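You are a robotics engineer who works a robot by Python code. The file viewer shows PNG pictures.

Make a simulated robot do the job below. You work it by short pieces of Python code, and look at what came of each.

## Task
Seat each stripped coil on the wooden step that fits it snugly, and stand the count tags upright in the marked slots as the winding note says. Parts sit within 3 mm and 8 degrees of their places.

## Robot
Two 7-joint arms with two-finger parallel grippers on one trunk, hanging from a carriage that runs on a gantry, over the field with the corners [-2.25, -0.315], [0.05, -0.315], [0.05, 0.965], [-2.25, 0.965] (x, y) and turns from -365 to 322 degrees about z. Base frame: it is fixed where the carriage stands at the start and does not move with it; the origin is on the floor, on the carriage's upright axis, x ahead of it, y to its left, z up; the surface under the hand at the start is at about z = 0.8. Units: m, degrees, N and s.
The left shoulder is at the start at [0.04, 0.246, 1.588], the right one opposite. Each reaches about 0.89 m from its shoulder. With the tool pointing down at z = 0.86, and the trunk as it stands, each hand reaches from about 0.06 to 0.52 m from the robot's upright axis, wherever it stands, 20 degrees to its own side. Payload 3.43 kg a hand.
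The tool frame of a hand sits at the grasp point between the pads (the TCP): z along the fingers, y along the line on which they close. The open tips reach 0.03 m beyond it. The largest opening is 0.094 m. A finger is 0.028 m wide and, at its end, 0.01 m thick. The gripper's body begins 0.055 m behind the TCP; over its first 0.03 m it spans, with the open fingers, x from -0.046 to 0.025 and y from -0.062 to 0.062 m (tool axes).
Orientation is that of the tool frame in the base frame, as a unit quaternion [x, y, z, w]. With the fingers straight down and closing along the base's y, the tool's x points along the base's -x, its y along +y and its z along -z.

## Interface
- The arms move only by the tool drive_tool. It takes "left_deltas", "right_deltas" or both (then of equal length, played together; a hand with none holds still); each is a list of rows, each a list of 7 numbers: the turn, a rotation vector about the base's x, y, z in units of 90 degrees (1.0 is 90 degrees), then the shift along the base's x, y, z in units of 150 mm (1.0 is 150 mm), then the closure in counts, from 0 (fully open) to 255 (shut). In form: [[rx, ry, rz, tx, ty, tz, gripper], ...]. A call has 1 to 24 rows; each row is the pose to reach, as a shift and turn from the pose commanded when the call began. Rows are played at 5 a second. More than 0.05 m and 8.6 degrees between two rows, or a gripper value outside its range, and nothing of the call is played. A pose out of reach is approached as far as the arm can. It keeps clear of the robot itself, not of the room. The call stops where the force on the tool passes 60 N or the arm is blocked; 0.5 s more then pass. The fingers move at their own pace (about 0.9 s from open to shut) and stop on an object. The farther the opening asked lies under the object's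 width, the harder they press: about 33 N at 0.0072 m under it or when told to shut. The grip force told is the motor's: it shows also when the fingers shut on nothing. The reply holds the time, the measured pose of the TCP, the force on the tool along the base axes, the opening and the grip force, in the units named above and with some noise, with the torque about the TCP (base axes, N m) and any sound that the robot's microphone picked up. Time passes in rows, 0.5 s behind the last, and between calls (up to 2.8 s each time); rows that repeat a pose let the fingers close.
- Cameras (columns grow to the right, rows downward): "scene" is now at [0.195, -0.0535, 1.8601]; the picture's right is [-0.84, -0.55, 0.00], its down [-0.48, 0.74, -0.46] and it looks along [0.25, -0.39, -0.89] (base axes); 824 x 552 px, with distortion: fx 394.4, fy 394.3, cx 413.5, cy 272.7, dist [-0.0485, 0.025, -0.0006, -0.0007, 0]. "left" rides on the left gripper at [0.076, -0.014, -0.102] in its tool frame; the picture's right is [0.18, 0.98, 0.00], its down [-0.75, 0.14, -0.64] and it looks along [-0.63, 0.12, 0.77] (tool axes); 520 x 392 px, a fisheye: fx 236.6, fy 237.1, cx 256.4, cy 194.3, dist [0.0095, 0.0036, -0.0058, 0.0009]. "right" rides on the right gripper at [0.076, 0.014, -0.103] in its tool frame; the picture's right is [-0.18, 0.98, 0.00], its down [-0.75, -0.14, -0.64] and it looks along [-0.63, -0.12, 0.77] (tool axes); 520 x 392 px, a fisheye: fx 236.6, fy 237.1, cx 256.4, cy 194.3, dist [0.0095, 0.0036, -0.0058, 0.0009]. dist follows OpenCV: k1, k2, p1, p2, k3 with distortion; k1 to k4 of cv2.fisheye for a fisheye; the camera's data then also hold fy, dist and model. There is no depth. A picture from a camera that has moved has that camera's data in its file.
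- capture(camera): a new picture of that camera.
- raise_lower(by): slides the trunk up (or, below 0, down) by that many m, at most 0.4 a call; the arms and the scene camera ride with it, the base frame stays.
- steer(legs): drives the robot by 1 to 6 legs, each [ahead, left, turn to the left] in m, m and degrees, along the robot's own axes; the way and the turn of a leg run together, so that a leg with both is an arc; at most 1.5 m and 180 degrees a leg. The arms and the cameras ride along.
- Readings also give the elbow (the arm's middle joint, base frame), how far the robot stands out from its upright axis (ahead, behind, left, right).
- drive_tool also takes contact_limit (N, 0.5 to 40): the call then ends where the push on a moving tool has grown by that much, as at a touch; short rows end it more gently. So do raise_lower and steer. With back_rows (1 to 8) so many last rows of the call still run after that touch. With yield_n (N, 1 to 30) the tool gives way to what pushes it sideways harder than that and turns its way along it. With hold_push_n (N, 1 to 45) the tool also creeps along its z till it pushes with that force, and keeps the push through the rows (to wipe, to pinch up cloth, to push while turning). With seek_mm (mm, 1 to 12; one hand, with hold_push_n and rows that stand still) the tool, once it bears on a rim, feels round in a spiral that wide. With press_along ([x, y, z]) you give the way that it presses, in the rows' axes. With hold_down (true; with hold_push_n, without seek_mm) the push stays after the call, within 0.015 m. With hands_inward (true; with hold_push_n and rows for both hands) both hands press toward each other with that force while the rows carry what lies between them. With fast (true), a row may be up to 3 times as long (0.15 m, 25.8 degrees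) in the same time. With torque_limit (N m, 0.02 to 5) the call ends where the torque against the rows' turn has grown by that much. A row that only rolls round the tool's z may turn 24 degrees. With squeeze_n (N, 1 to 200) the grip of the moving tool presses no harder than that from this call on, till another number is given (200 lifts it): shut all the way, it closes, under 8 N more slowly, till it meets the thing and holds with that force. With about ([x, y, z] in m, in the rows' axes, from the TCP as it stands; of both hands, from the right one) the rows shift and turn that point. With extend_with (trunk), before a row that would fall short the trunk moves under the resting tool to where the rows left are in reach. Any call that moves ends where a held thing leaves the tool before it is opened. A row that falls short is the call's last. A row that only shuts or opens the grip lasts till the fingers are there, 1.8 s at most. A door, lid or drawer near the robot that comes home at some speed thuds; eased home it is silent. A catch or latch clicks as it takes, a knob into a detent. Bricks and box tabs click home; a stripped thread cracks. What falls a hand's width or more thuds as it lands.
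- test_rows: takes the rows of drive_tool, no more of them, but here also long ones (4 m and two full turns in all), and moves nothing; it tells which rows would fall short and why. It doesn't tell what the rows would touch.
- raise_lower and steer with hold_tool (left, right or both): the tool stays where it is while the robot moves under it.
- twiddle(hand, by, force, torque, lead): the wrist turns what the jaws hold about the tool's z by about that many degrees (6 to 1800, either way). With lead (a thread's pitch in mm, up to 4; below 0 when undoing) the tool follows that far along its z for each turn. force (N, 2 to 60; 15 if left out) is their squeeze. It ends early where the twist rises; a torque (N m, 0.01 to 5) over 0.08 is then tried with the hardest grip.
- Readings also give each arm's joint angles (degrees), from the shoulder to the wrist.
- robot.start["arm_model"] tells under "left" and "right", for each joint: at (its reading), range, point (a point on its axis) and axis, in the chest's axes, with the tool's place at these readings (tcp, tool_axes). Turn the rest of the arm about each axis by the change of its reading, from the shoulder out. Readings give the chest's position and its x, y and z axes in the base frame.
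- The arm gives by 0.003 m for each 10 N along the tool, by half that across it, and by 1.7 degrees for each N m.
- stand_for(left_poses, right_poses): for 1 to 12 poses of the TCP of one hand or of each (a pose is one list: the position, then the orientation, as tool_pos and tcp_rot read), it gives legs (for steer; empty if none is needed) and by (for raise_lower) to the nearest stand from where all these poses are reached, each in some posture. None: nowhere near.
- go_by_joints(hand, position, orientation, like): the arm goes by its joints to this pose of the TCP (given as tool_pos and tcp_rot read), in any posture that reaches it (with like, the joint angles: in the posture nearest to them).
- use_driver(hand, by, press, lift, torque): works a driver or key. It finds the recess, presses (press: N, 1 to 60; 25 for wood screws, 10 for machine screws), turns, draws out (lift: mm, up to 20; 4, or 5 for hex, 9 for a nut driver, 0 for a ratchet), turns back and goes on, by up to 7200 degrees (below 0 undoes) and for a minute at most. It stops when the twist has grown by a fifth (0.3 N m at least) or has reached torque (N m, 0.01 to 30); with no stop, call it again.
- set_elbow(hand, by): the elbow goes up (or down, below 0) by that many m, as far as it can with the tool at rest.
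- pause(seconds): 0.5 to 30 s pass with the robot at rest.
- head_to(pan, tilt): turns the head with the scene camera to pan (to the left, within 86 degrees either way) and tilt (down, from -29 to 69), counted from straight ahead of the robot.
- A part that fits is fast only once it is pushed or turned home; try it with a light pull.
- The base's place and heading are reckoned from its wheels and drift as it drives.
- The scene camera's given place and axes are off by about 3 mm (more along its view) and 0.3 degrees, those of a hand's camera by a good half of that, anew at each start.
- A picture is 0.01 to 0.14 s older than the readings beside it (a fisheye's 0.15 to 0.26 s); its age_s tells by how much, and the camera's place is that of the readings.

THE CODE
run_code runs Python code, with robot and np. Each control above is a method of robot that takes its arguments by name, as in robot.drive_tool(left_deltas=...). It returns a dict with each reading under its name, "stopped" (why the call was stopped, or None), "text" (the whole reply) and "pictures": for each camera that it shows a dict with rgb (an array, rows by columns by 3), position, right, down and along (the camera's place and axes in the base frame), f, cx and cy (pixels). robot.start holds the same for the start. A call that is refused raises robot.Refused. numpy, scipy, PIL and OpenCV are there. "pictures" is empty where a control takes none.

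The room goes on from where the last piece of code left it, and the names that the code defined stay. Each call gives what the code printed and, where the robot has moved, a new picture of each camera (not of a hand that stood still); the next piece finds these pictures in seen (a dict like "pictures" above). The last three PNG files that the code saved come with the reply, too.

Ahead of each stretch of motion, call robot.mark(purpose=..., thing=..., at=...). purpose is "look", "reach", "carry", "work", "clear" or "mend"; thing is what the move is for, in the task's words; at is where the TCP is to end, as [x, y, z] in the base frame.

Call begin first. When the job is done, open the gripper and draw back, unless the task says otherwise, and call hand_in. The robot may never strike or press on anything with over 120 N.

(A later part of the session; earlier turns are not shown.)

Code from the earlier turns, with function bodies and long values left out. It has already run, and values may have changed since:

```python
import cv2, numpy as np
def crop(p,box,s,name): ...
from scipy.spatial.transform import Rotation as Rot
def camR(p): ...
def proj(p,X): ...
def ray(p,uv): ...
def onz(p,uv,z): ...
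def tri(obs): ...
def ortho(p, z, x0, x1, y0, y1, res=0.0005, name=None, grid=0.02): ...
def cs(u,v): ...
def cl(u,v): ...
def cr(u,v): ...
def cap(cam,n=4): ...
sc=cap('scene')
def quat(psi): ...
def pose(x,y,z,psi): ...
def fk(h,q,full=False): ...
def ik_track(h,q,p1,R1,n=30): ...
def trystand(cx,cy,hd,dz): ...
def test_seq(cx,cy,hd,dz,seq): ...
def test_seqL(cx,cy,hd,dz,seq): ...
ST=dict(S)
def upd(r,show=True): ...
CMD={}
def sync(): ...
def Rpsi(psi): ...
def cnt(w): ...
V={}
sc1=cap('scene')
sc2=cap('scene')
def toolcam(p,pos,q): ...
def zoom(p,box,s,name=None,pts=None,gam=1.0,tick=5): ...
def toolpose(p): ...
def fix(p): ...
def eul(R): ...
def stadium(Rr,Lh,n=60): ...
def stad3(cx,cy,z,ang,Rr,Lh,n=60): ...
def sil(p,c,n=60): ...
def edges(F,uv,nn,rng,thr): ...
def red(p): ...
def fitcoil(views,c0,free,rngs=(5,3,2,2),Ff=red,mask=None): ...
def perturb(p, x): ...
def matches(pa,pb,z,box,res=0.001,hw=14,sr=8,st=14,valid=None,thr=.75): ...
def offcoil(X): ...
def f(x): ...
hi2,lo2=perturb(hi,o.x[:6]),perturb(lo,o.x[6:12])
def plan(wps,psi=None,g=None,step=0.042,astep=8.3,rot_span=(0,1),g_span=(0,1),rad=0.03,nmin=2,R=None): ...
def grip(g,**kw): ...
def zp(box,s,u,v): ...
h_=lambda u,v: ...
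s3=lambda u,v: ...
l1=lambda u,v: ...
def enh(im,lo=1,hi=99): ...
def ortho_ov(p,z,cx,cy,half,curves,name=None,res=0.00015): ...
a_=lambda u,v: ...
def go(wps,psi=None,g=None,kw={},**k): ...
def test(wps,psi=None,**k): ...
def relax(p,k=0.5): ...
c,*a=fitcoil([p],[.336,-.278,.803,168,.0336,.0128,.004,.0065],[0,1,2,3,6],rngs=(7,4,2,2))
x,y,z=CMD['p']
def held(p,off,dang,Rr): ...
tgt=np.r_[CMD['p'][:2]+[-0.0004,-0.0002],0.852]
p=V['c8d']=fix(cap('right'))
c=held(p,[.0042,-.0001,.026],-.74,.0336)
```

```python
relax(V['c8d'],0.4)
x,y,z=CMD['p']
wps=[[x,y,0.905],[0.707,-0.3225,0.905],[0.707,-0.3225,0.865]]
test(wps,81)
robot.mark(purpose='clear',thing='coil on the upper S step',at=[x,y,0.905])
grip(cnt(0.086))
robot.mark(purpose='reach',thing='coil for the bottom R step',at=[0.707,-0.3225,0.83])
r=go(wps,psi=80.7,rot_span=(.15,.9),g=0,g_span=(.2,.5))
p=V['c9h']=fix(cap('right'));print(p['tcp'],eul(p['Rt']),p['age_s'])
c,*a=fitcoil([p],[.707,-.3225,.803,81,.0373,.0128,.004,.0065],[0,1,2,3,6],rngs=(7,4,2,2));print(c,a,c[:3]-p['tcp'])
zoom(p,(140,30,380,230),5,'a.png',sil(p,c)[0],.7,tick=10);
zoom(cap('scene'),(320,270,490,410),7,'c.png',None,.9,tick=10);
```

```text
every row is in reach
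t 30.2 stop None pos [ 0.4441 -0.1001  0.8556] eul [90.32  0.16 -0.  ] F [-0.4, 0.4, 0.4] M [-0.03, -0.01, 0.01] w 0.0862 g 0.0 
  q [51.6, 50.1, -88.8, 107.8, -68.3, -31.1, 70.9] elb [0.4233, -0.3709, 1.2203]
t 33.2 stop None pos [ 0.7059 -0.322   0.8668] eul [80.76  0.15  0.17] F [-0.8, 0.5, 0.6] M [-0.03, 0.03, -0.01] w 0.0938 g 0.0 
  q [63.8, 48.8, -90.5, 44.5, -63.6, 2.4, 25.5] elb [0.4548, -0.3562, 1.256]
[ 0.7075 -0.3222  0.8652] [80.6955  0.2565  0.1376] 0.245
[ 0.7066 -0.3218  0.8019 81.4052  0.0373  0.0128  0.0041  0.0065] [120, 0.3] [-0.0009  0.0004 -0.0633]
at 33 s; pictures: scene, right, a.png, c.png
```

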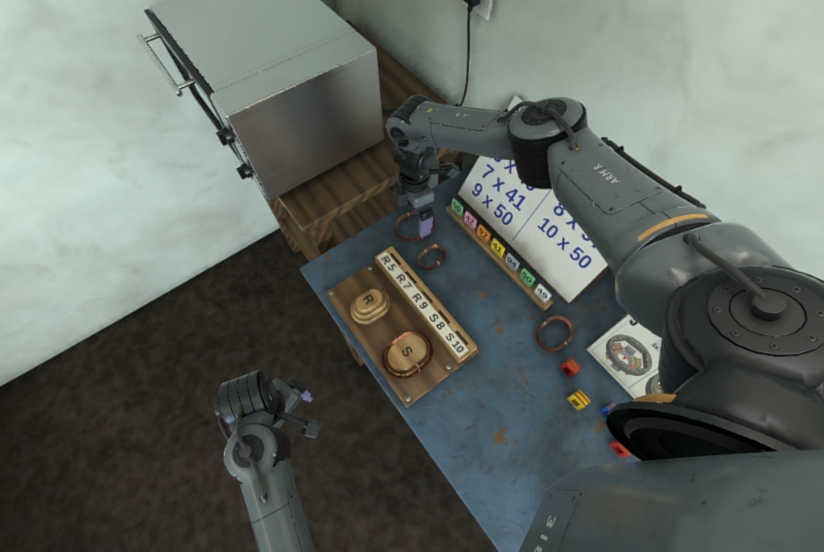

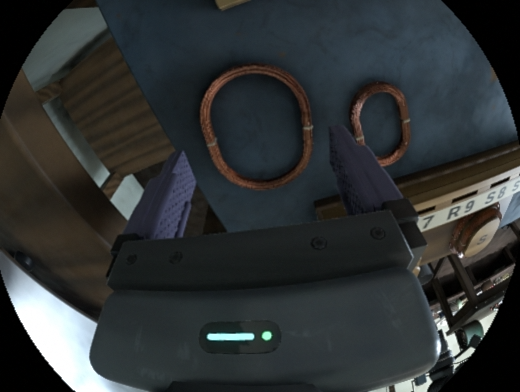

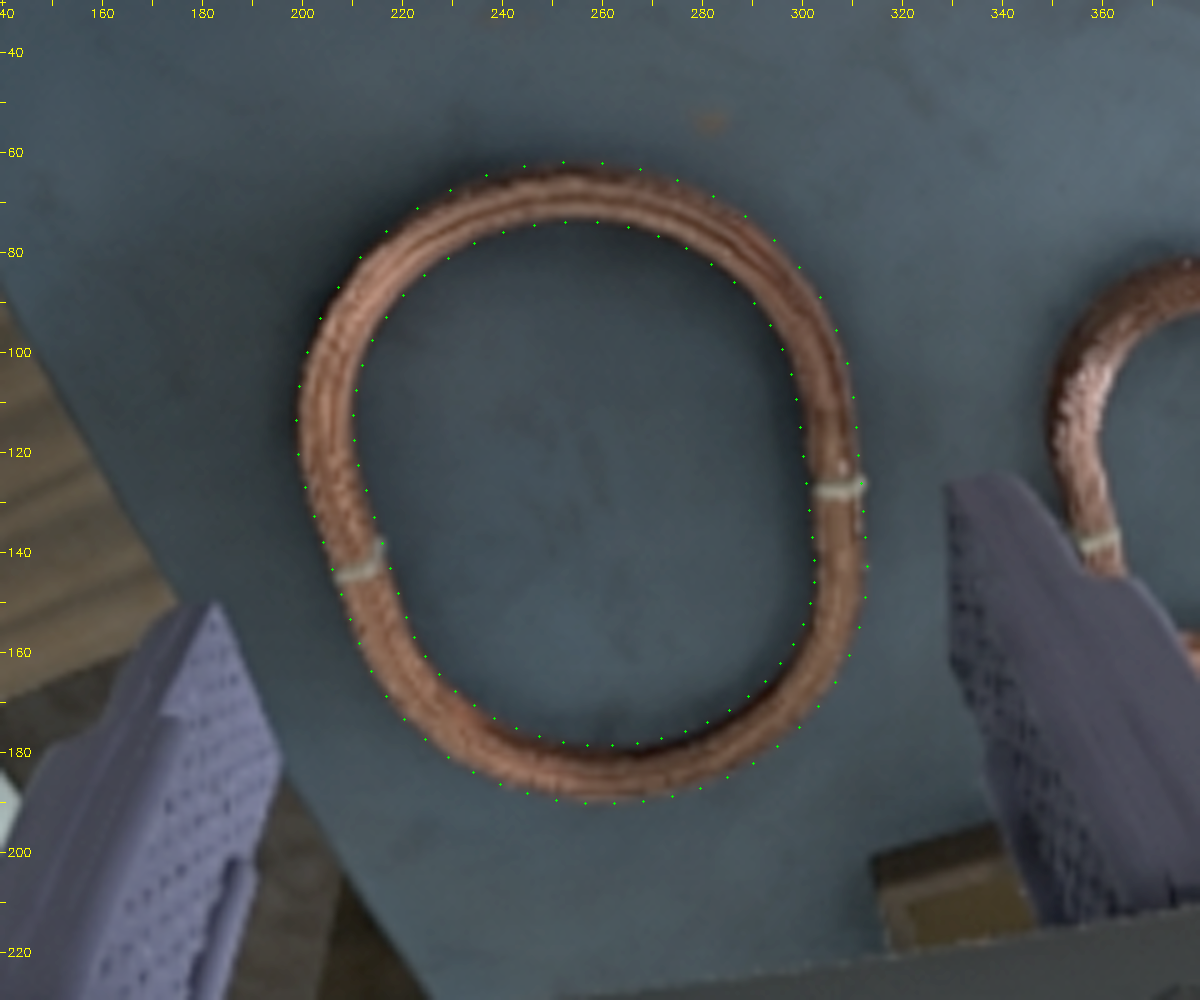

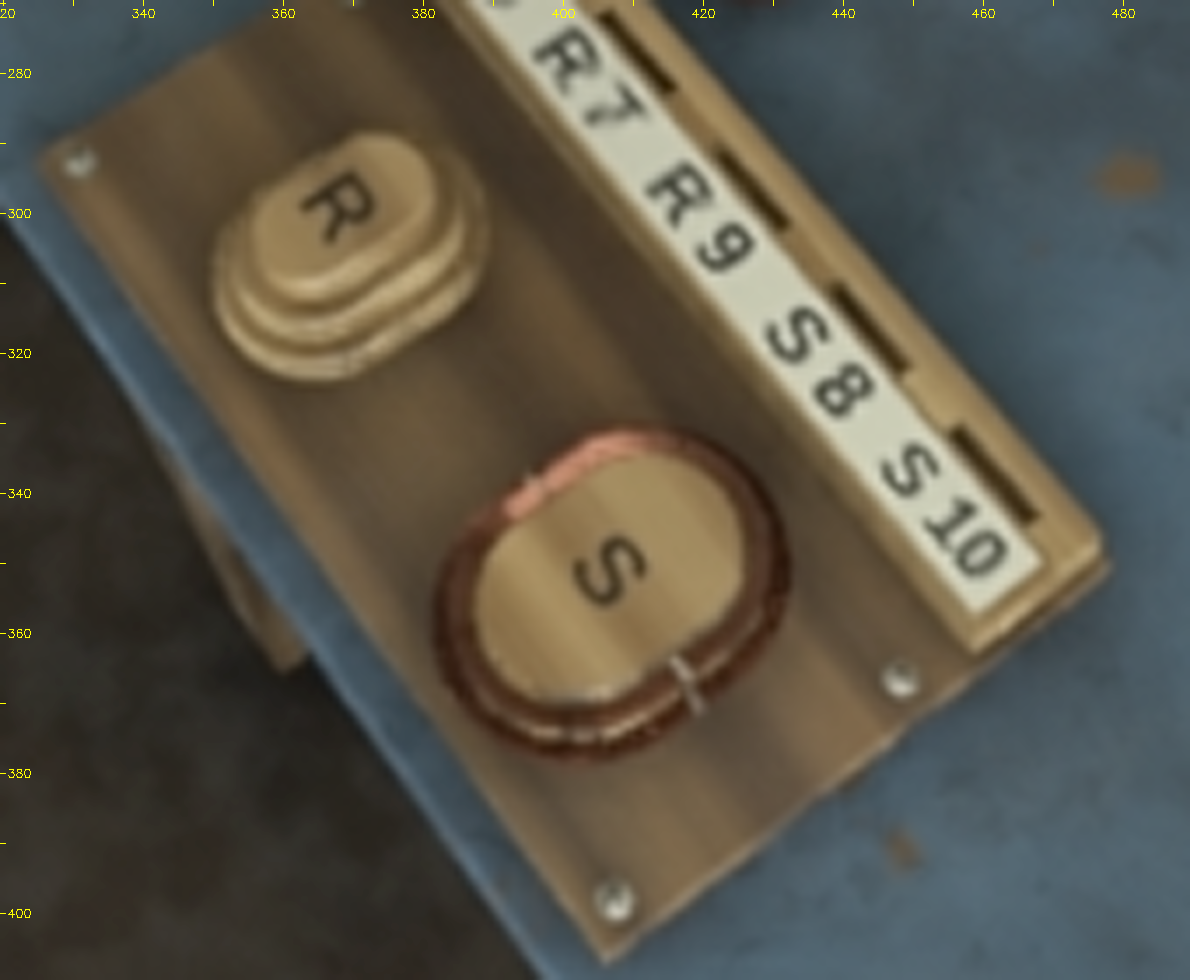

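```python
tgt=np.r_[CMD['p'][:2]+[-0.0009,0.0004],0.829]
robot.mark(purpose='reach',thing='coil for the bottom R step',at=list(tgt))
r=go([[tgt[0],tgt[1],0.855],tgt],psi=81.4,rot_span=(0,.3),step=0.015,kw=dict(contact_limit=5))
if ST['right_tool_pos'][2]<0.833:
    grip(255,squeeze_n=15)
p=V['c9c']=fix(cap('right'));print(p['tcp'],eul(p['Rt']),p['age_s'])
c,*a=fitcoil([p],[.707,-.322,.803,81.4,.0373,.0128,.004,.0065],[0,1,2,3,6],rngs=(7,4,2,2));off=p['Rt'].T@(c[:3]-p['tcp']);dang=c[3]-eul(p['Rt'])[0];print(c,a,off,dang)
zoom(p,(140,30,380,230),5,'a.png',sil(p,c)[0],.7,tick=10);
```

```text
t 35.0 stop None pos [ 0.7061 -0.3227  0.8307] eul [81.65  0.24  0.1 ] F [0.1, 0.1, -0.4] M [-0.04, 0.01, -0.01] w 0.0938 g 0.1 
  q [60.9, 43.2, -92.2, 34.8, -60.0, 5.8, 21.7] elb [0.4561, -0.3301, 1.2367]
t 36.4 stop None pos [ 0.7062 -0.3229  0.8306] eul [81.65  0.24  0.1 ] F [0.2, 0.1, 0.6] M [-0.07, 0.03, 0.01] w 0.0821 g 12.9 
  q [60.9, 43.2, -92.2, 34.8, -59.9, 5.8, 21.7] elb [0.4561, -0.3301, 1.2367]
[ 0.7074 -0.3229  0.8287] [81.618   0.2332  0.1304] 0.231
[ 0.7074 -0.3221  0.802  81.8909  0.0373  0.0128  0.0041  0.0065] [120, 0.35] [-0.0007 -0.      0.0267] 0.2728799502217214
at 36 s; pictures: scene, right, a.png
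```

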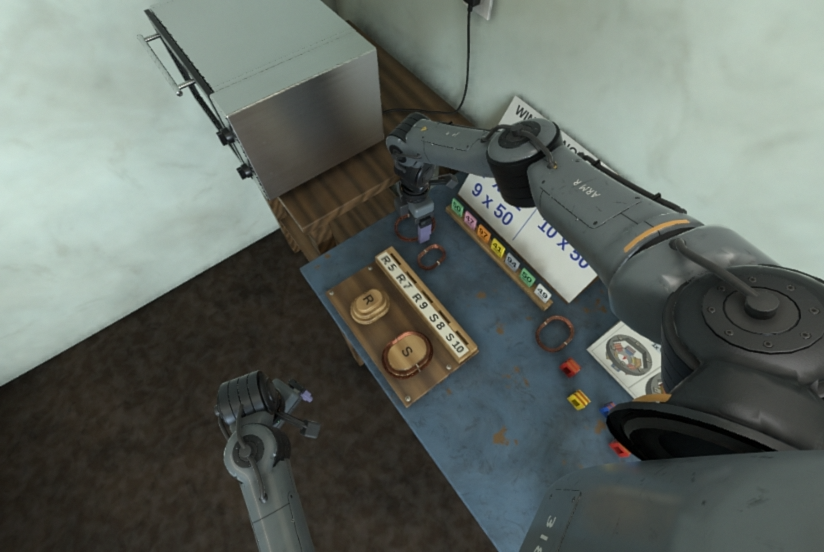

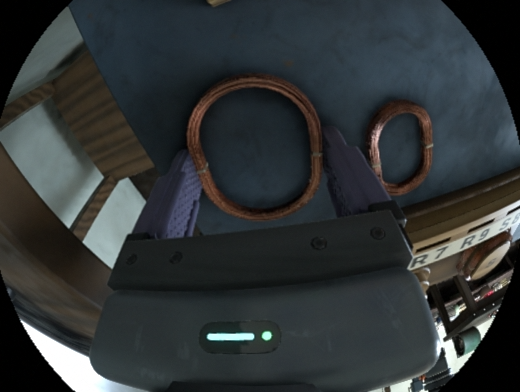

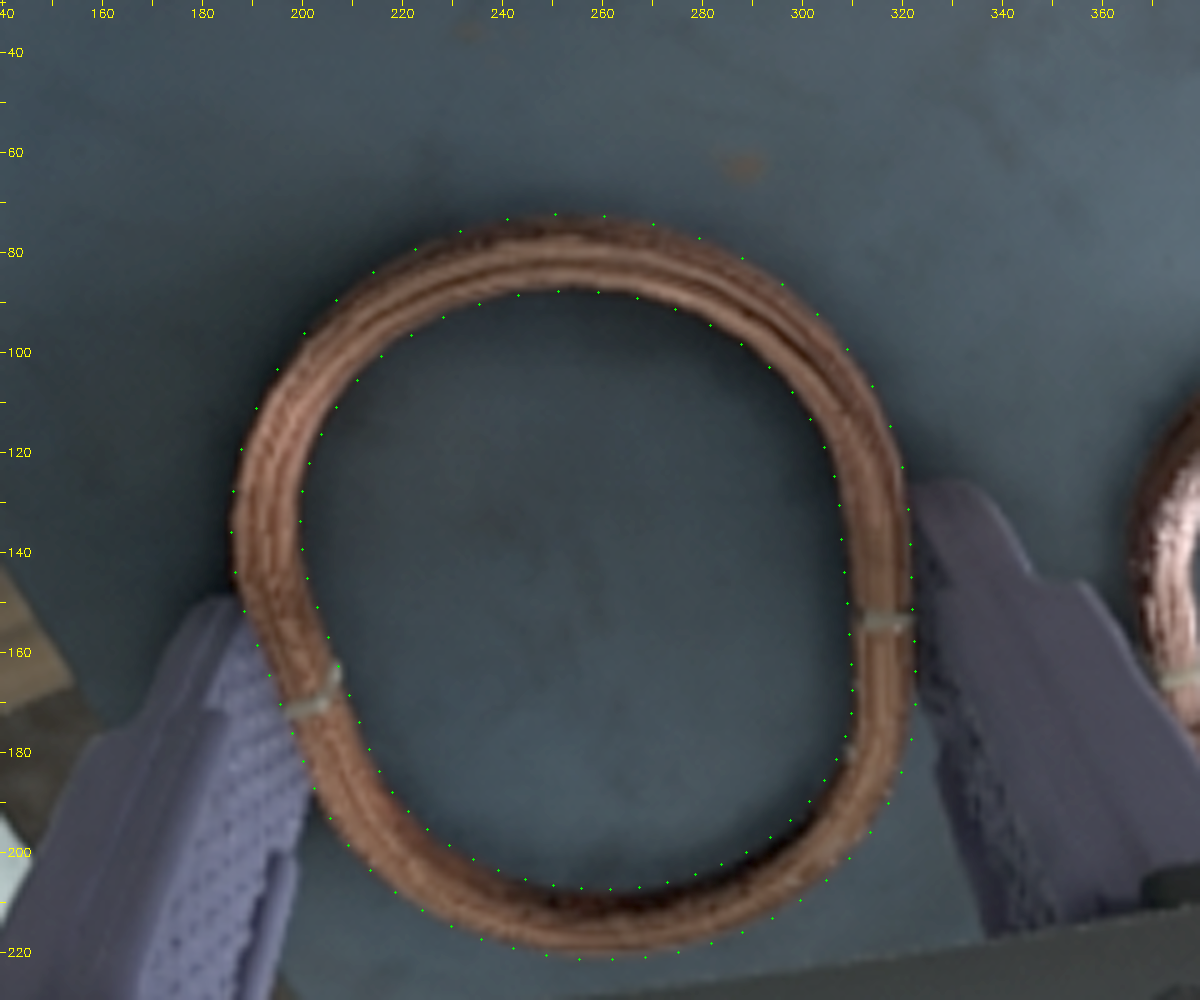

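```python
x,y,z=CMD['p']
robot.mark(purpose='carry',thing='coil to the bottom R step',at=[0.5865,-0.105,0.8415])
r=go([[x,y,0.905],[0.5865,-0.105,0.912],[0.5865,-0.105,0.886]],psi=89.6,rot_span=(.2,.9))
p=V['c9s']=fix(cap('right'));print(p['tcp'],eul(p['Rt']),p['age_s'])
c=held(p,off,dang,.0373);print(np.array(c))
zoom(p,(140,40,380,240),5,'a.png',sil(p,c)[0],.7,tick=10);
def Rsteps(c,dz=0): return [stad3(c[0],c[1],z+dz,c[3],Rr,.0128)[0] for z,Rr in[(.850,.0177),(.836,.0252),(.822,.0327)]]
ortho_ov(p,0.836,0.586,-0.105,0.06,Rsteps(c),'b.png',res=0.00012);
```

```text
t 39.0 stop None pos [ 0.587  -0.1055  0.8875] eul [89.68  0.08  0.24] F [0.7, -0.2, -0.2] M [-0.02, 0.03, -0.01] w 0.0821 g 12.7 
  q [63.4, 45.9, -88.7, 86.1, -70.2, -16.7, 57.3] elb [0.4583, -0.3368, 1.2521]
[ 0.5882 -0.1051  0.888 ] [89.5943  0.1609  0.1887] 0.218
[ 0.5882 -0.1043  0.8613 89.8672  0.0373  0.0128  0.0037  0.0065]
at 39 s; pictures: scene, right, a.png, b.png
```

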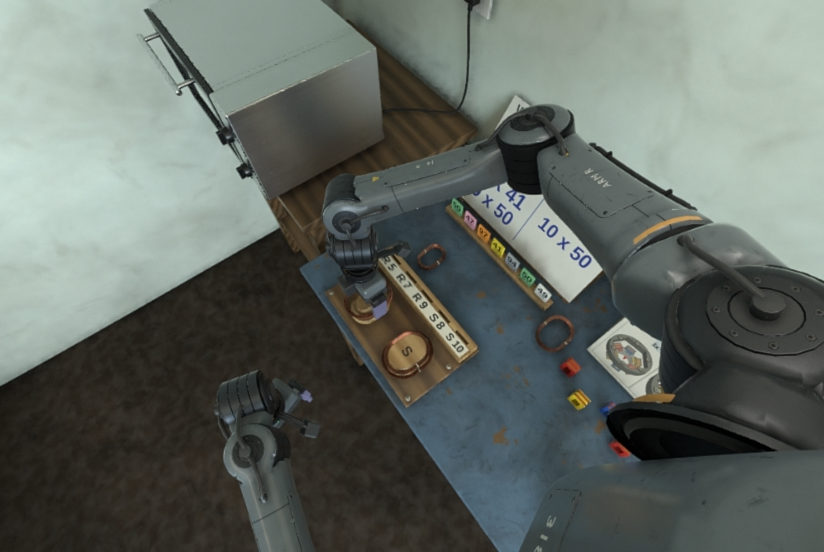

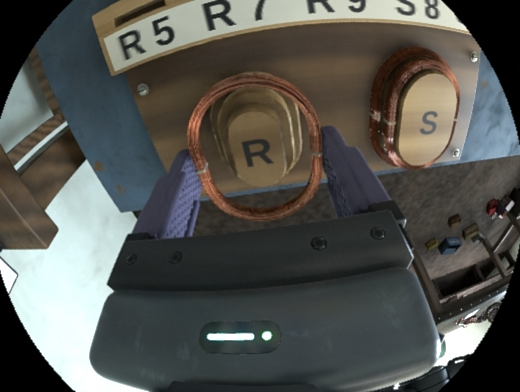

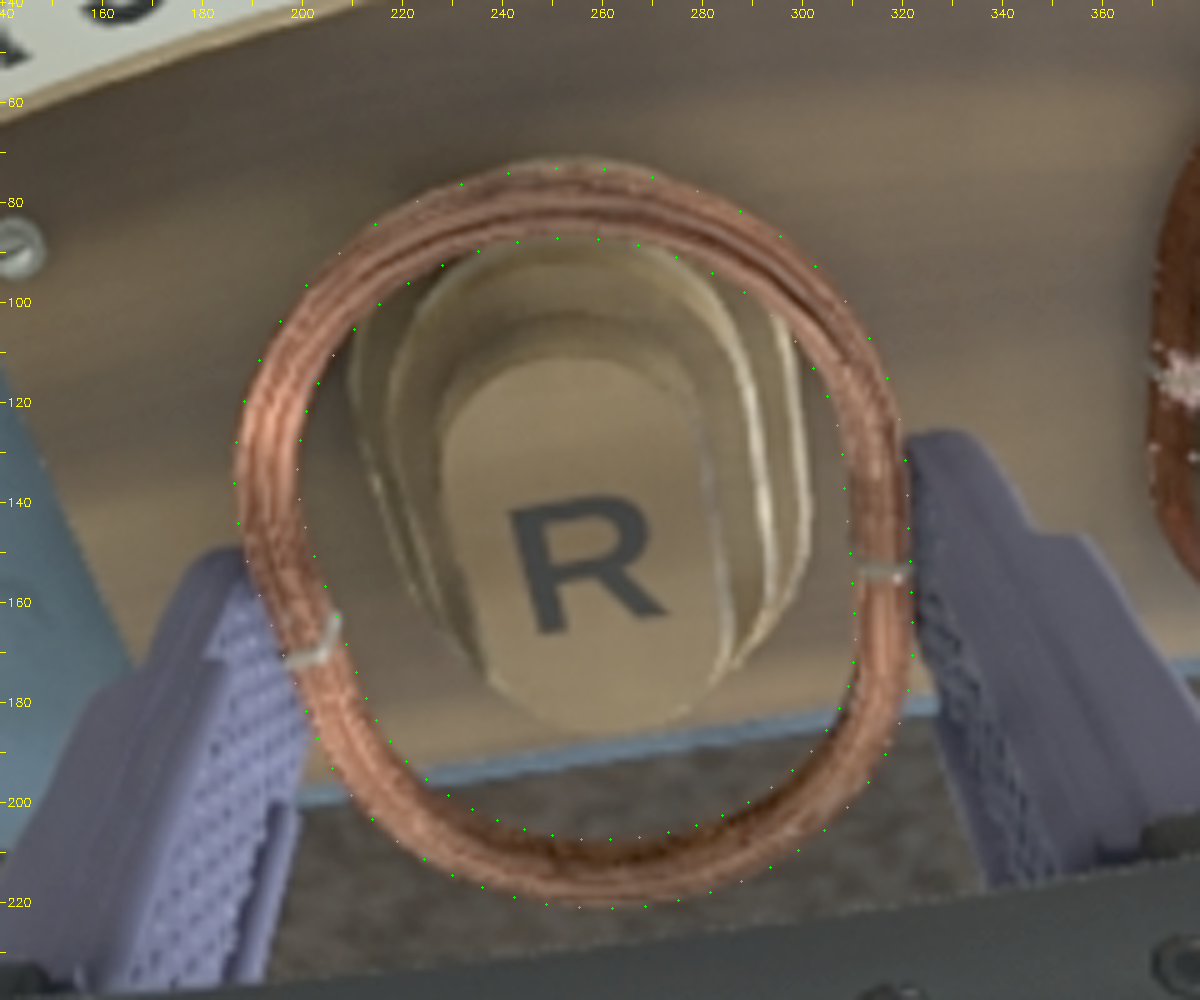

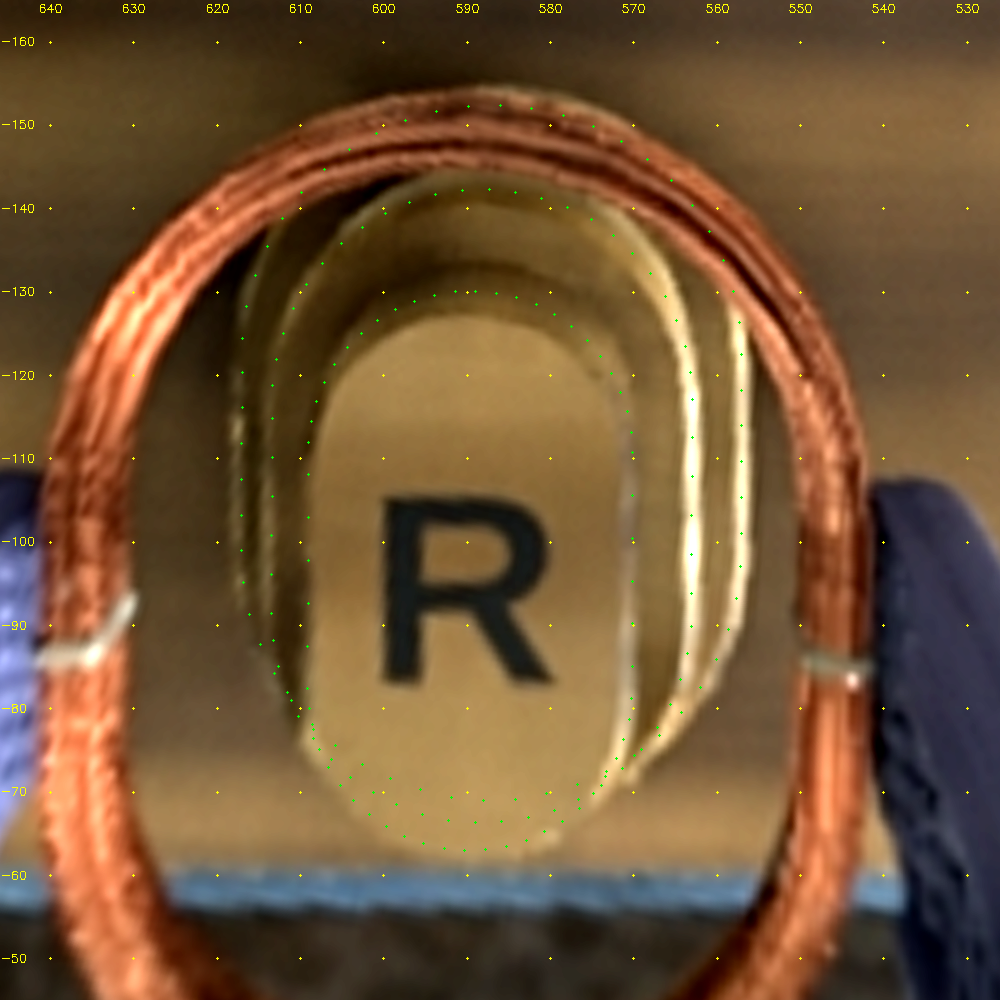

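```python
tgt=np.r_[CMD['p'][:2]+[0.0002,0.0006],0.8375]
robot.mark(purpose='carry',thing='coil to the bottom R step',at=list(tgt))
r=go([[tgt[0],tgt[1],0.875],tgt],step=0.01,kw=dict(contact_limit=5))
p=V['c9d']=fix(cap('right'));print(p['tcp'],eul(p['Rt']),p['age_s'])
c=held(p,off,dang,.0373)
zoom(p,(140,40,380,240),5,'a.png',sil(p,c)[0],.7,tick=10);
```

```text
t 41.7 stop stopped in row 8 (right hand): the force on the tool changed by as much as was asked; the commanded pose now lies on the row's line, as far along as the tool got pos [ 0.5864 -0.1034  0.8426] eul [89.67  0.4   0.24] F [-2.6, -0.5, 2.7] M [-0.05, -0.01, -0.03] w 0.0821 g 12.5 
  q [59.7, 43.0, -90.0, 79.5, -64.8, -17.0, 52.8] elb [0.4553, -0.326, 1.2305]
[ 0.587  -0.1045  0.8413] [89.6573  0.39    0.2023] 0.222
at 42 s; pictures: scene, right, a.png
```

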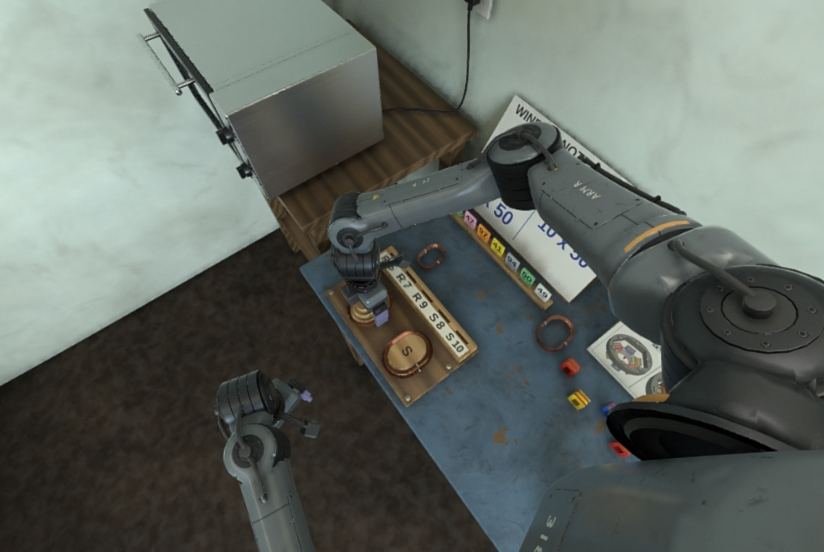

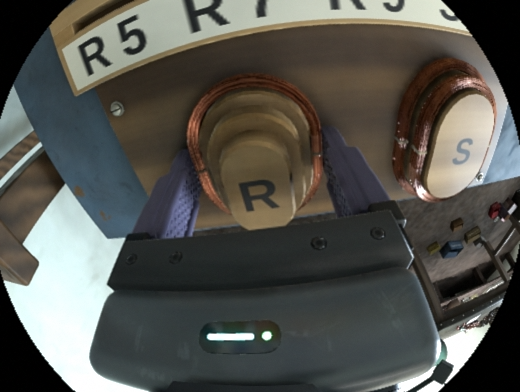

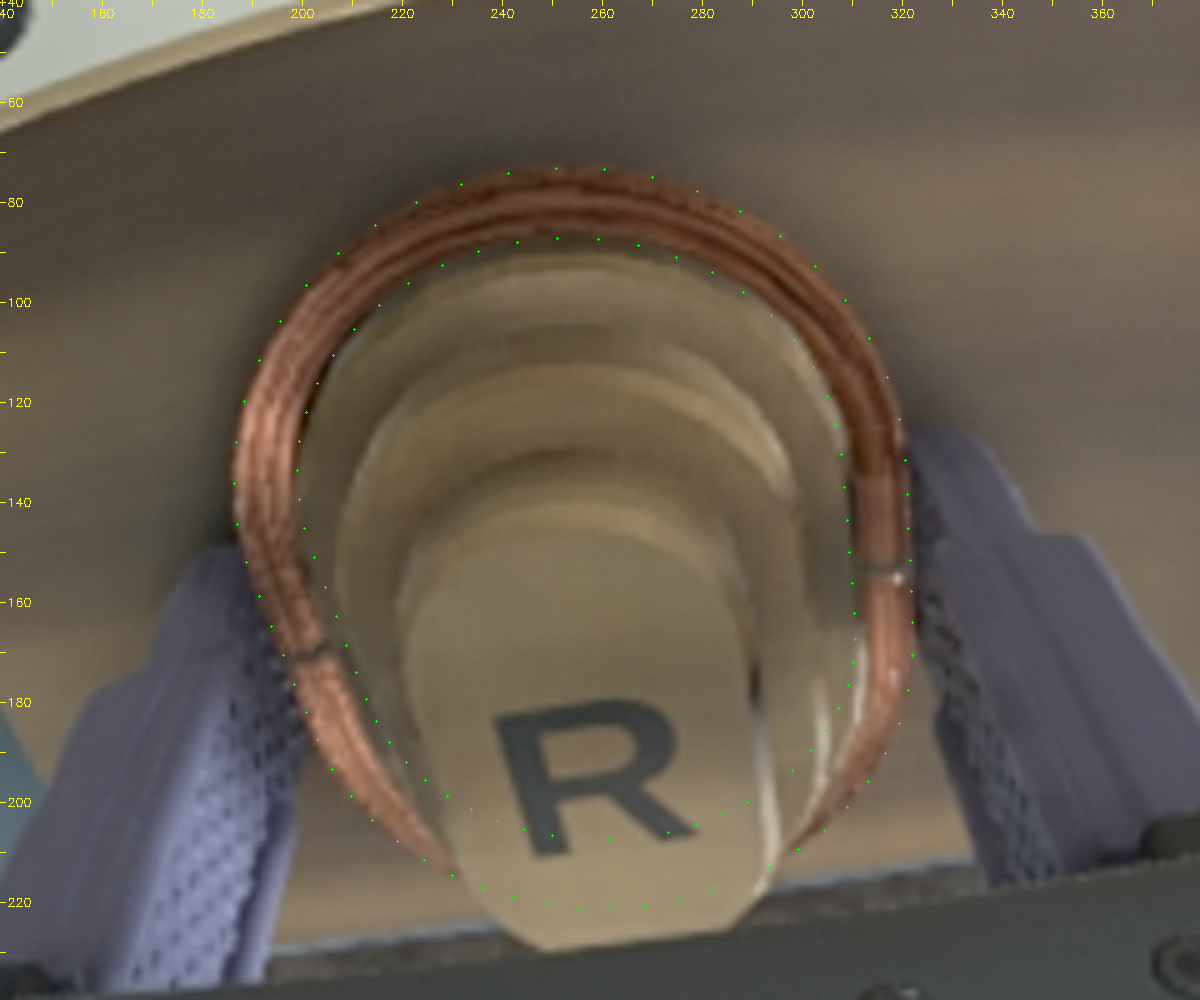

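```python
print('outlet',tri([(sc,[326,115]),(sc1,[476,106]),(sc2,[488,21])]))
print('table back',onz(sc1,[577,309],.8),onz(sc1,[598,329],.8))
for k in ['c8h','c8c']:
    print(fitcoil([V[k]],[.29,-.396,.803,92.5,.0298,.0128,.004,.0065],[0,1,2,3,6],rngs=(5,3,2,2)))
ortho(V['c8h'],0.80,0.19,0.42,-0.52,-0.30,res=0.00025,name='a.png',grid=0.02);
ortho(hi2,0.80,0.19,0.42,-0.52,-0.30,res=0.00025,name='b.png',grid=0.02);
x,y,z=CMD['p']
wps=[[x,y,0.915],[0.290,-0.393,0.90],[0.290,-0.393,0.872]]
test(wps,92.5)
def predict(wps,psi):
    C=np.array(ST['chest position']);Rc=np.array(ST['chest axes']).T;q=ST['right_joint angles']
    for w in wps:
        q,er=ik_track('right',q,Rc.T@(np.array(w)-C),Rc.T@Rpsi(psi).as_matrix(),12);print(np.round(q),round(er,4),Rc@fk('right',q)[2][3]+C)
predict(wps,92.5)
```

```text
outlet (array([ 0.8373, -0.6232,  1.1556]), [array([-0.1, -0.1]), array([-0.8, -0.1]), array([1.1, 0.2])])
table back [ 0.3074 -0.6194  0.8   ] [ 0.2286 -0.6216  0.8   ]
(array([ 0.2899, -0.3942,  0.8036, 90.6987,  0.0298,  0.0128,  0.0036,  0.0065]), 107, 0.29)
(array([ 0.288 , -0.3951,  0.805 , 91.0298,  0.0298,  0.0128,  0.0036,  0.0065]), 120, 0.4)
every row is in reach
[ 66.  47. -87.  89. -74. -16.  57.] 0.0 [ 0.4602 -0.3457  1.2636]
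[  39.  106. -108.  130.  -24.  -24.   22.] 0.0 [ 0.2339 -0.5416  1.4101]
[  38.  101. -111.  125.  -20.  -25.   22.] 0.0 [ 0.2517 -0.5396  1.3874]
at 42 s; pictures: scene, a.png, b.png
```

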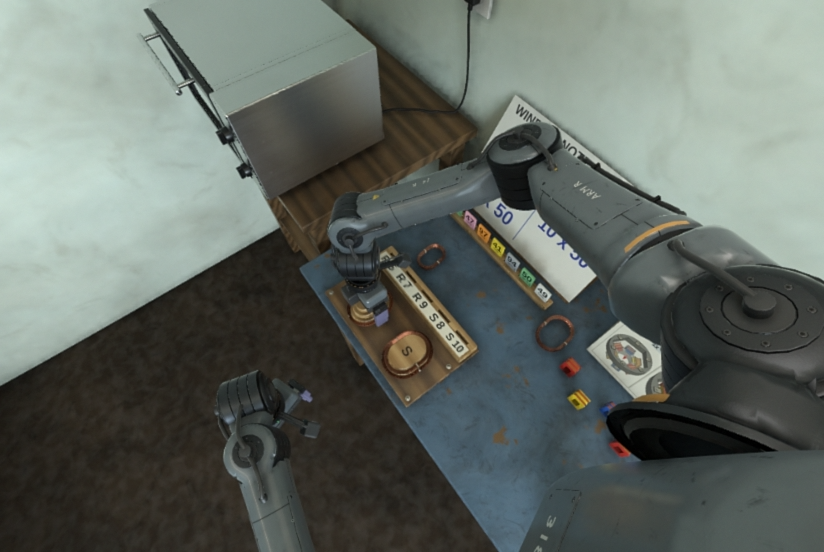

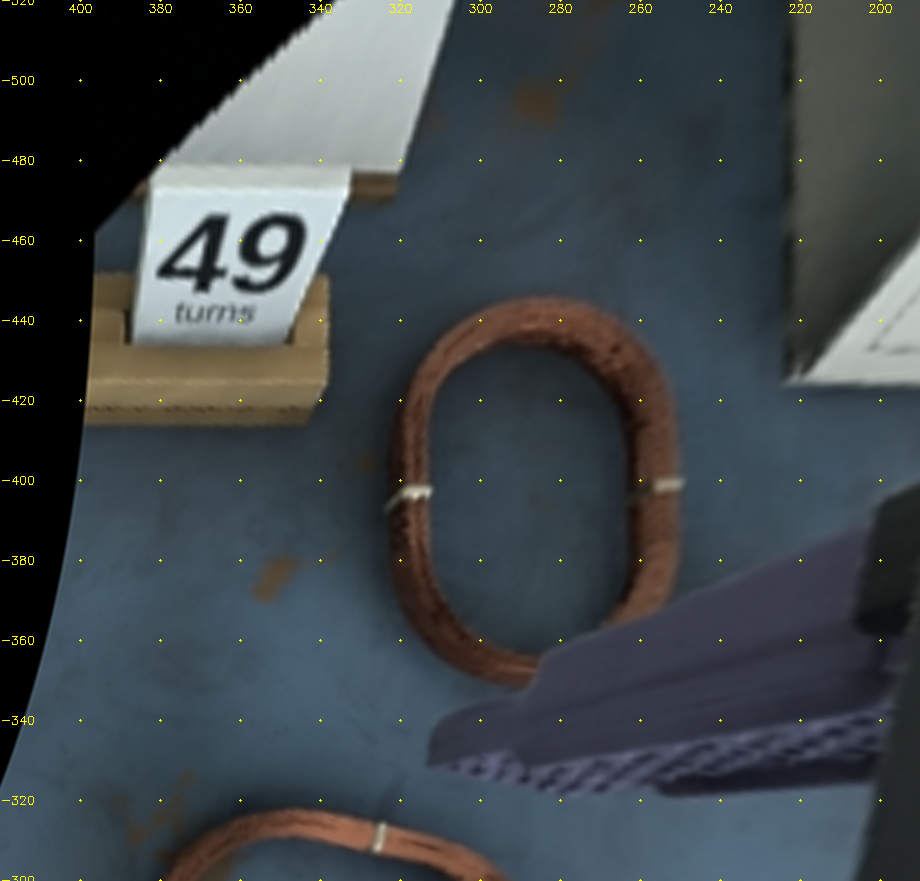

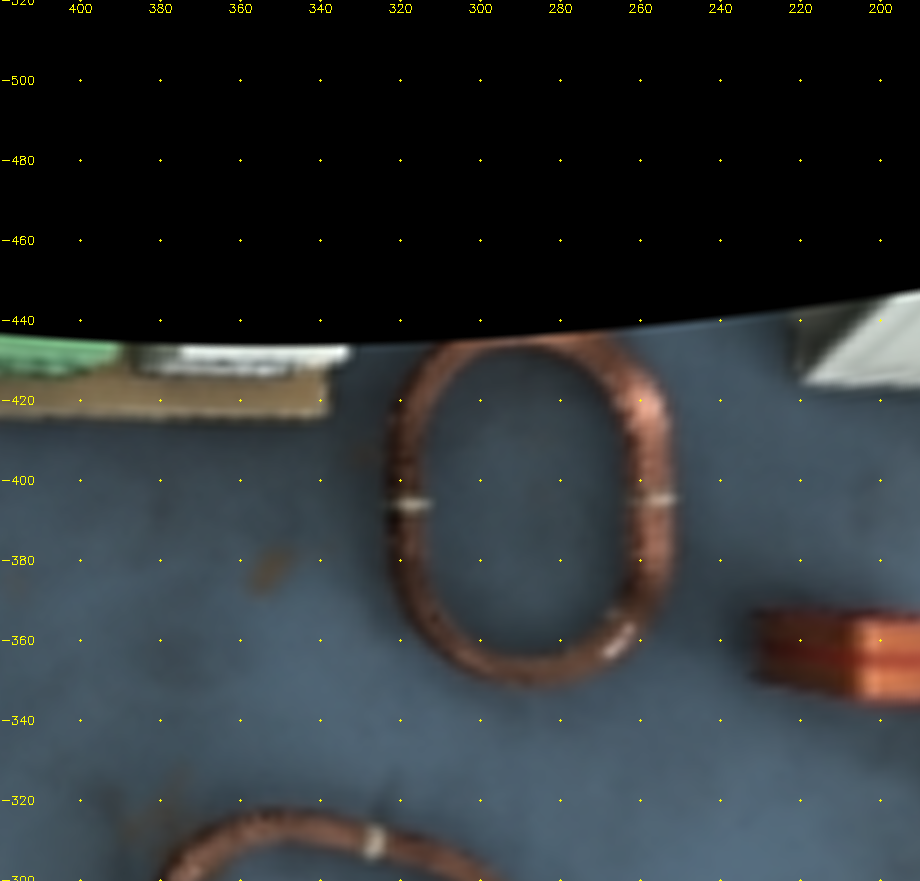

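```python
relax(V['c9d'],0.4)
x,y,z=CMD['p']
robot.mark(purpose='clear',thing='coil on the bottom R step',at=[x,y,0.905])
grip(0)
go([[x,y,0.905]])
robot.mark(purpose='reach',thing='coil for the middle R step',at=[0.289,-0.3925,0.83])
b0=np.array(ST['robot x, y, heading'])
r=upd(robot.steer(legs=[[0.045*np.sin(np.radians(20)),0.045*np.cos(np.radians(20)),0]]));b1=np.array(ST['robot x, y, heading']);print(b0,b1)
CMD['p']=CMD['p']+np.r_[(b1-b0)[:2],0];CMD['R']=Rot.from_euler('z',b1[2]-b0[2],degrees=True)*CMD['R']
wps=[[0.289,-0.3925,0.905],[0.289,-0.3925,0.872]]
test(wps,91);predict(wps,91)
r=go(wps,psi=91,g=cnt(0.078),g_span=(.1,.5))
p=V['c7h']=fix(cap('right'));print(p['tcp'],eul(p['Rt']),p['age_s'])
c,*a=fitcoil([p],[.289,-.395,.803,91,.0298,.0128,.004,.0065],[0,1,2,3,6],rngs=(7,4,2,2));print(c,a,c[:3]-p['tcp'])
zoom(p,(140,30,380,230),5,'a.png',sil(p,c)[0],.7,tick=10);
```

```text
t 43.1 stop None pos [ 0.5866 -0.1052  0.8426] eul [89.84  0.24  0.08] F [-0.7, -0.1, 0.0] M [0.0, -0.02, -0.01] w 0.094 g 0.2 
  q [59.7, 43.0, -90.0, 79.4, -64.8, -17.0, 52.7] elb [0.4553, -0.326, 1.2305]
t 44.0 stop None pos [ 0.5873 -0.1043  0.9053] eul [89.84  0.32  0.16] F [-0.3, -0.4, -0.3] M [0.0, 0.03, 0.02] w 0.094 g 0.0 
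  q [64.0, 46.8, -86.6, 88.0, -73.2, -16.5, 58.4] elb [0.4618, -0.3444, 1.2557]
t 45.2 stop None pos [ 0.5873 -0.0589  0.9056] eul [89.67  0.4   0.24] F [-1.0, 0.4, -0.1] M [-0.01, -0.01, 0.01] w 0.094 g 0.0 
  q [64.0, 46.7, -86.6, 87.9, -73.2, -16.4, 58.4] elb [0.4549, -0.3003, 1.2575]
[ 0.0438  0.0082 19.9   ] [ 0.0475  0.0535 20.1   ]
every row is in reach
[  38.  110. -109.  126.  -21.  -18.   19.] 0.0 [ 0.2185 -0.4962  1.4308]
[  37.  104. -112.  121.  -17.  -18.   19.] 0.0 [ 0.2397 -0.4963  1.4031]
t 48.4 stop None pos [ 0.2861 -0.3944  0.8726] eul [90.57  0.08  0.24] F [0.1, -0.1, 0.4] M [0.02, 0.0, -0.04] w 0.0781 g 0.1 
  q [36.3, 104.5, -111.8, 120.9, -15.9, -17.9, 18.8] elb [0.2418, -0.4971, 1.4069]
[ 0.2862 -0.3936  0.8719] [90.4766  0.0884  0.3348] 0.239
[ 0.2895 -0.3956  0.7988 91.8335  0.0298  0.0128  0.0038  0.0065] [119, 0.29] [ 0.0033 -0.002  -0.0732]
at 48 s; pictures: scene, right, left, a.png
```

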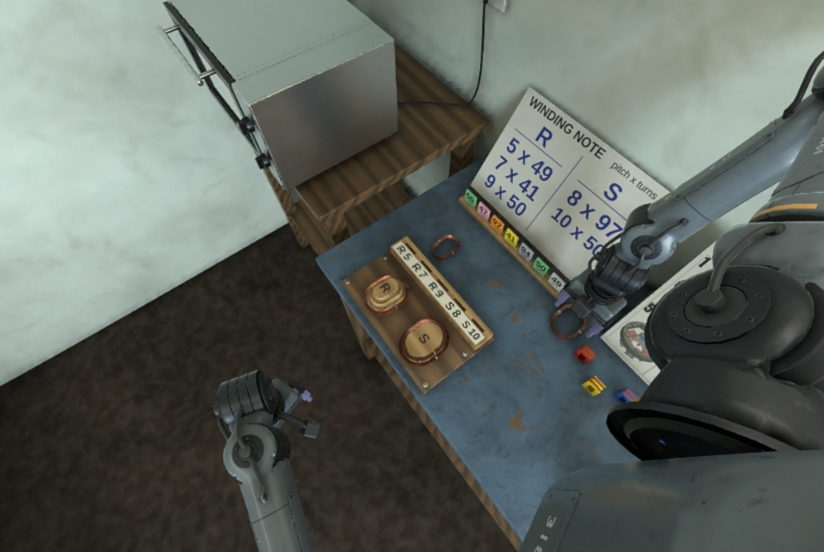

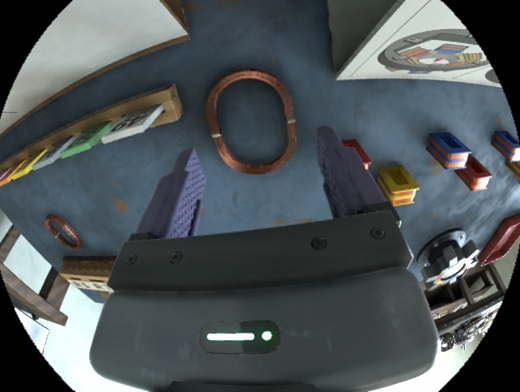

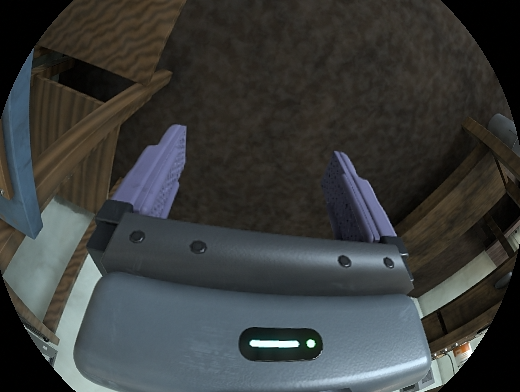

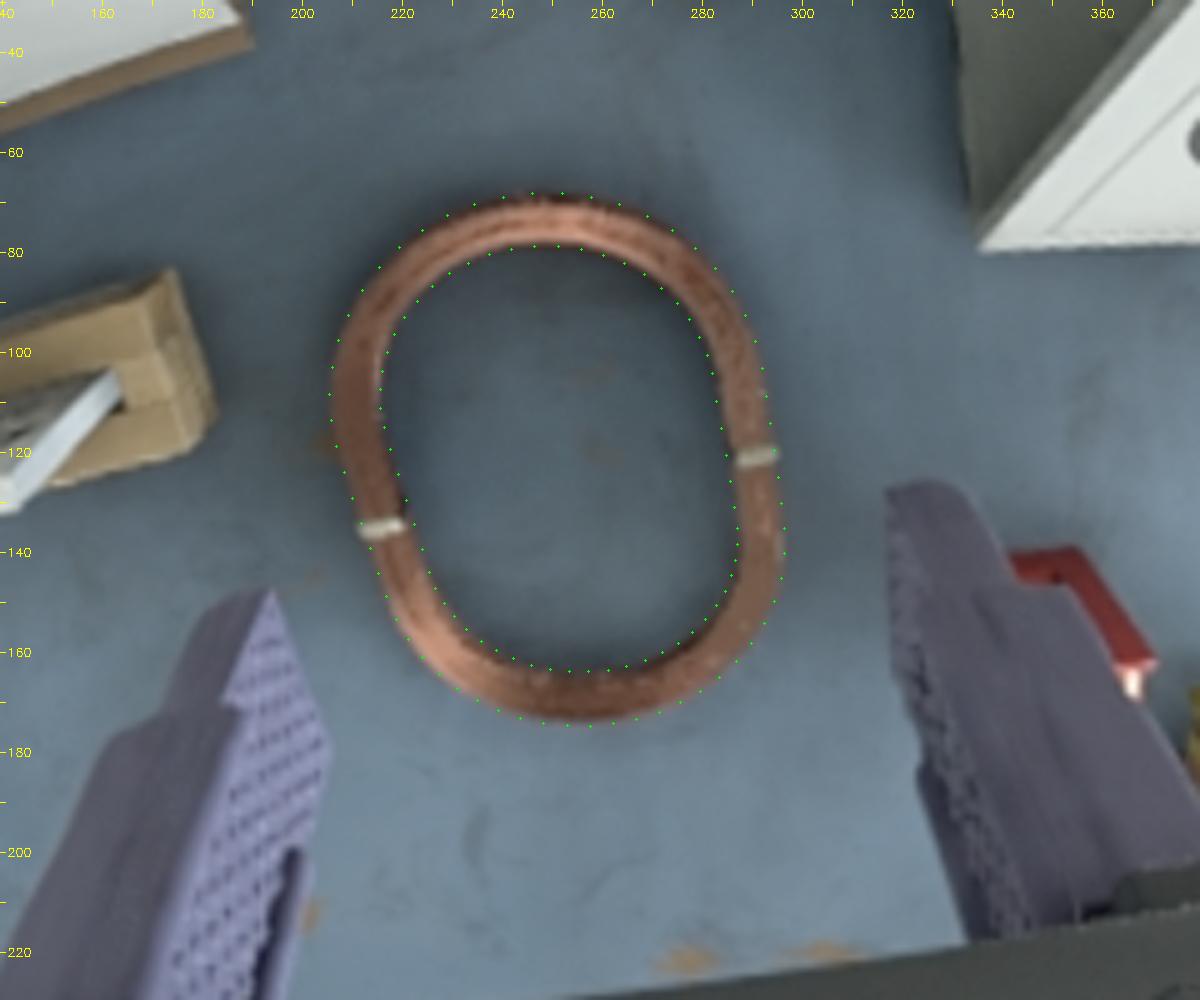

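```python
p=V['c7h']
c,*a=fitcoil([p],[.289,-.396,.8025,91,.0298,.0128,.004,.0065],[0,1,3,4,5,6],rngs=(7,4,2,2));print(c,a,c[:3]-p['tcp'])
relax(p,0.9);CMD['R']=Rpsi(90.5)
tgt=np.r_[CMD['p'][:2]+[c[0]-p['tcp'][0],c[1]-p['tcp'][1]+0.002],0.8297]
robot.mark(purpose='reach',thing='coil for the middle R step',at=list(tgt))
r=go([[tgt[0],tgt[1],0.858],tgt],psi=91.6,rot_span=(0,.35),step=0.015,kw=dict(contact_limit=5))
if ST['right_tool_pos'][2]<0.833:
    grip(255,squeeze_n=15)
p=V['c7c']=fix(cap('right'));print(p['tcp'],eul(p['Rt']),p['age_s'])
c,*a=fitcoil([p],c,[0,1,2,3,6],rngs=(7,4,2,2));off=p['Rt'].T@(c[:3]-p['tcp']);dang=c[3]-eul(p['Rt'])[0];print(c,a,off,dang)
zoom(p,(140,30,380,230),5,'a.png',sil(p,c)[0],.7,tick=10);
```

```text
[ 0.2892 -0.3973  0.8025 91.7349  0.0293  0.0122  0.0037  0.0065] [119, 0.2] [ 0.003  -0.0037 -0.0694]
t 50.5 stop None pos [ 0.2889 -0.3949  0.831 ] eul [92.11  0.09  0.24] F [-0.1, 0.1, 0.7] M [0.01, -0.04, 0.02] w 0.078 g 0.1 
  q [34.7, 96.6, -114.1, 114.0, -11.2, -17.8, 18.6] elb [0.2642, -0.4902, 1.367]
t 51.7 stop None pos [ 0.2884 -0.395   0.8313] eul [92.1   0.42  0.56] F [-0.5, -0.4, 0.6] M [-0.02, 0.05, -0.02] w 0.067 g 11.9 
  q [34.6, 96.7, -113.9, 113.9, -11.6, -17.3, 18.7] elb [0.2642, -0.4882, 1.3674]
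[ 0.2883 -0.3944  0.8313] [92.0588  0.489   0.6428] 0.239
[ 0.288  -0.3956  0.807  92.2205  0.0293  0.0122  0.0038  0.0065] [120, 0.3] [0.0015 0.0001 0.0242] 0.16171425327348743
at 52 s; pictures: scene, right, a.png
```

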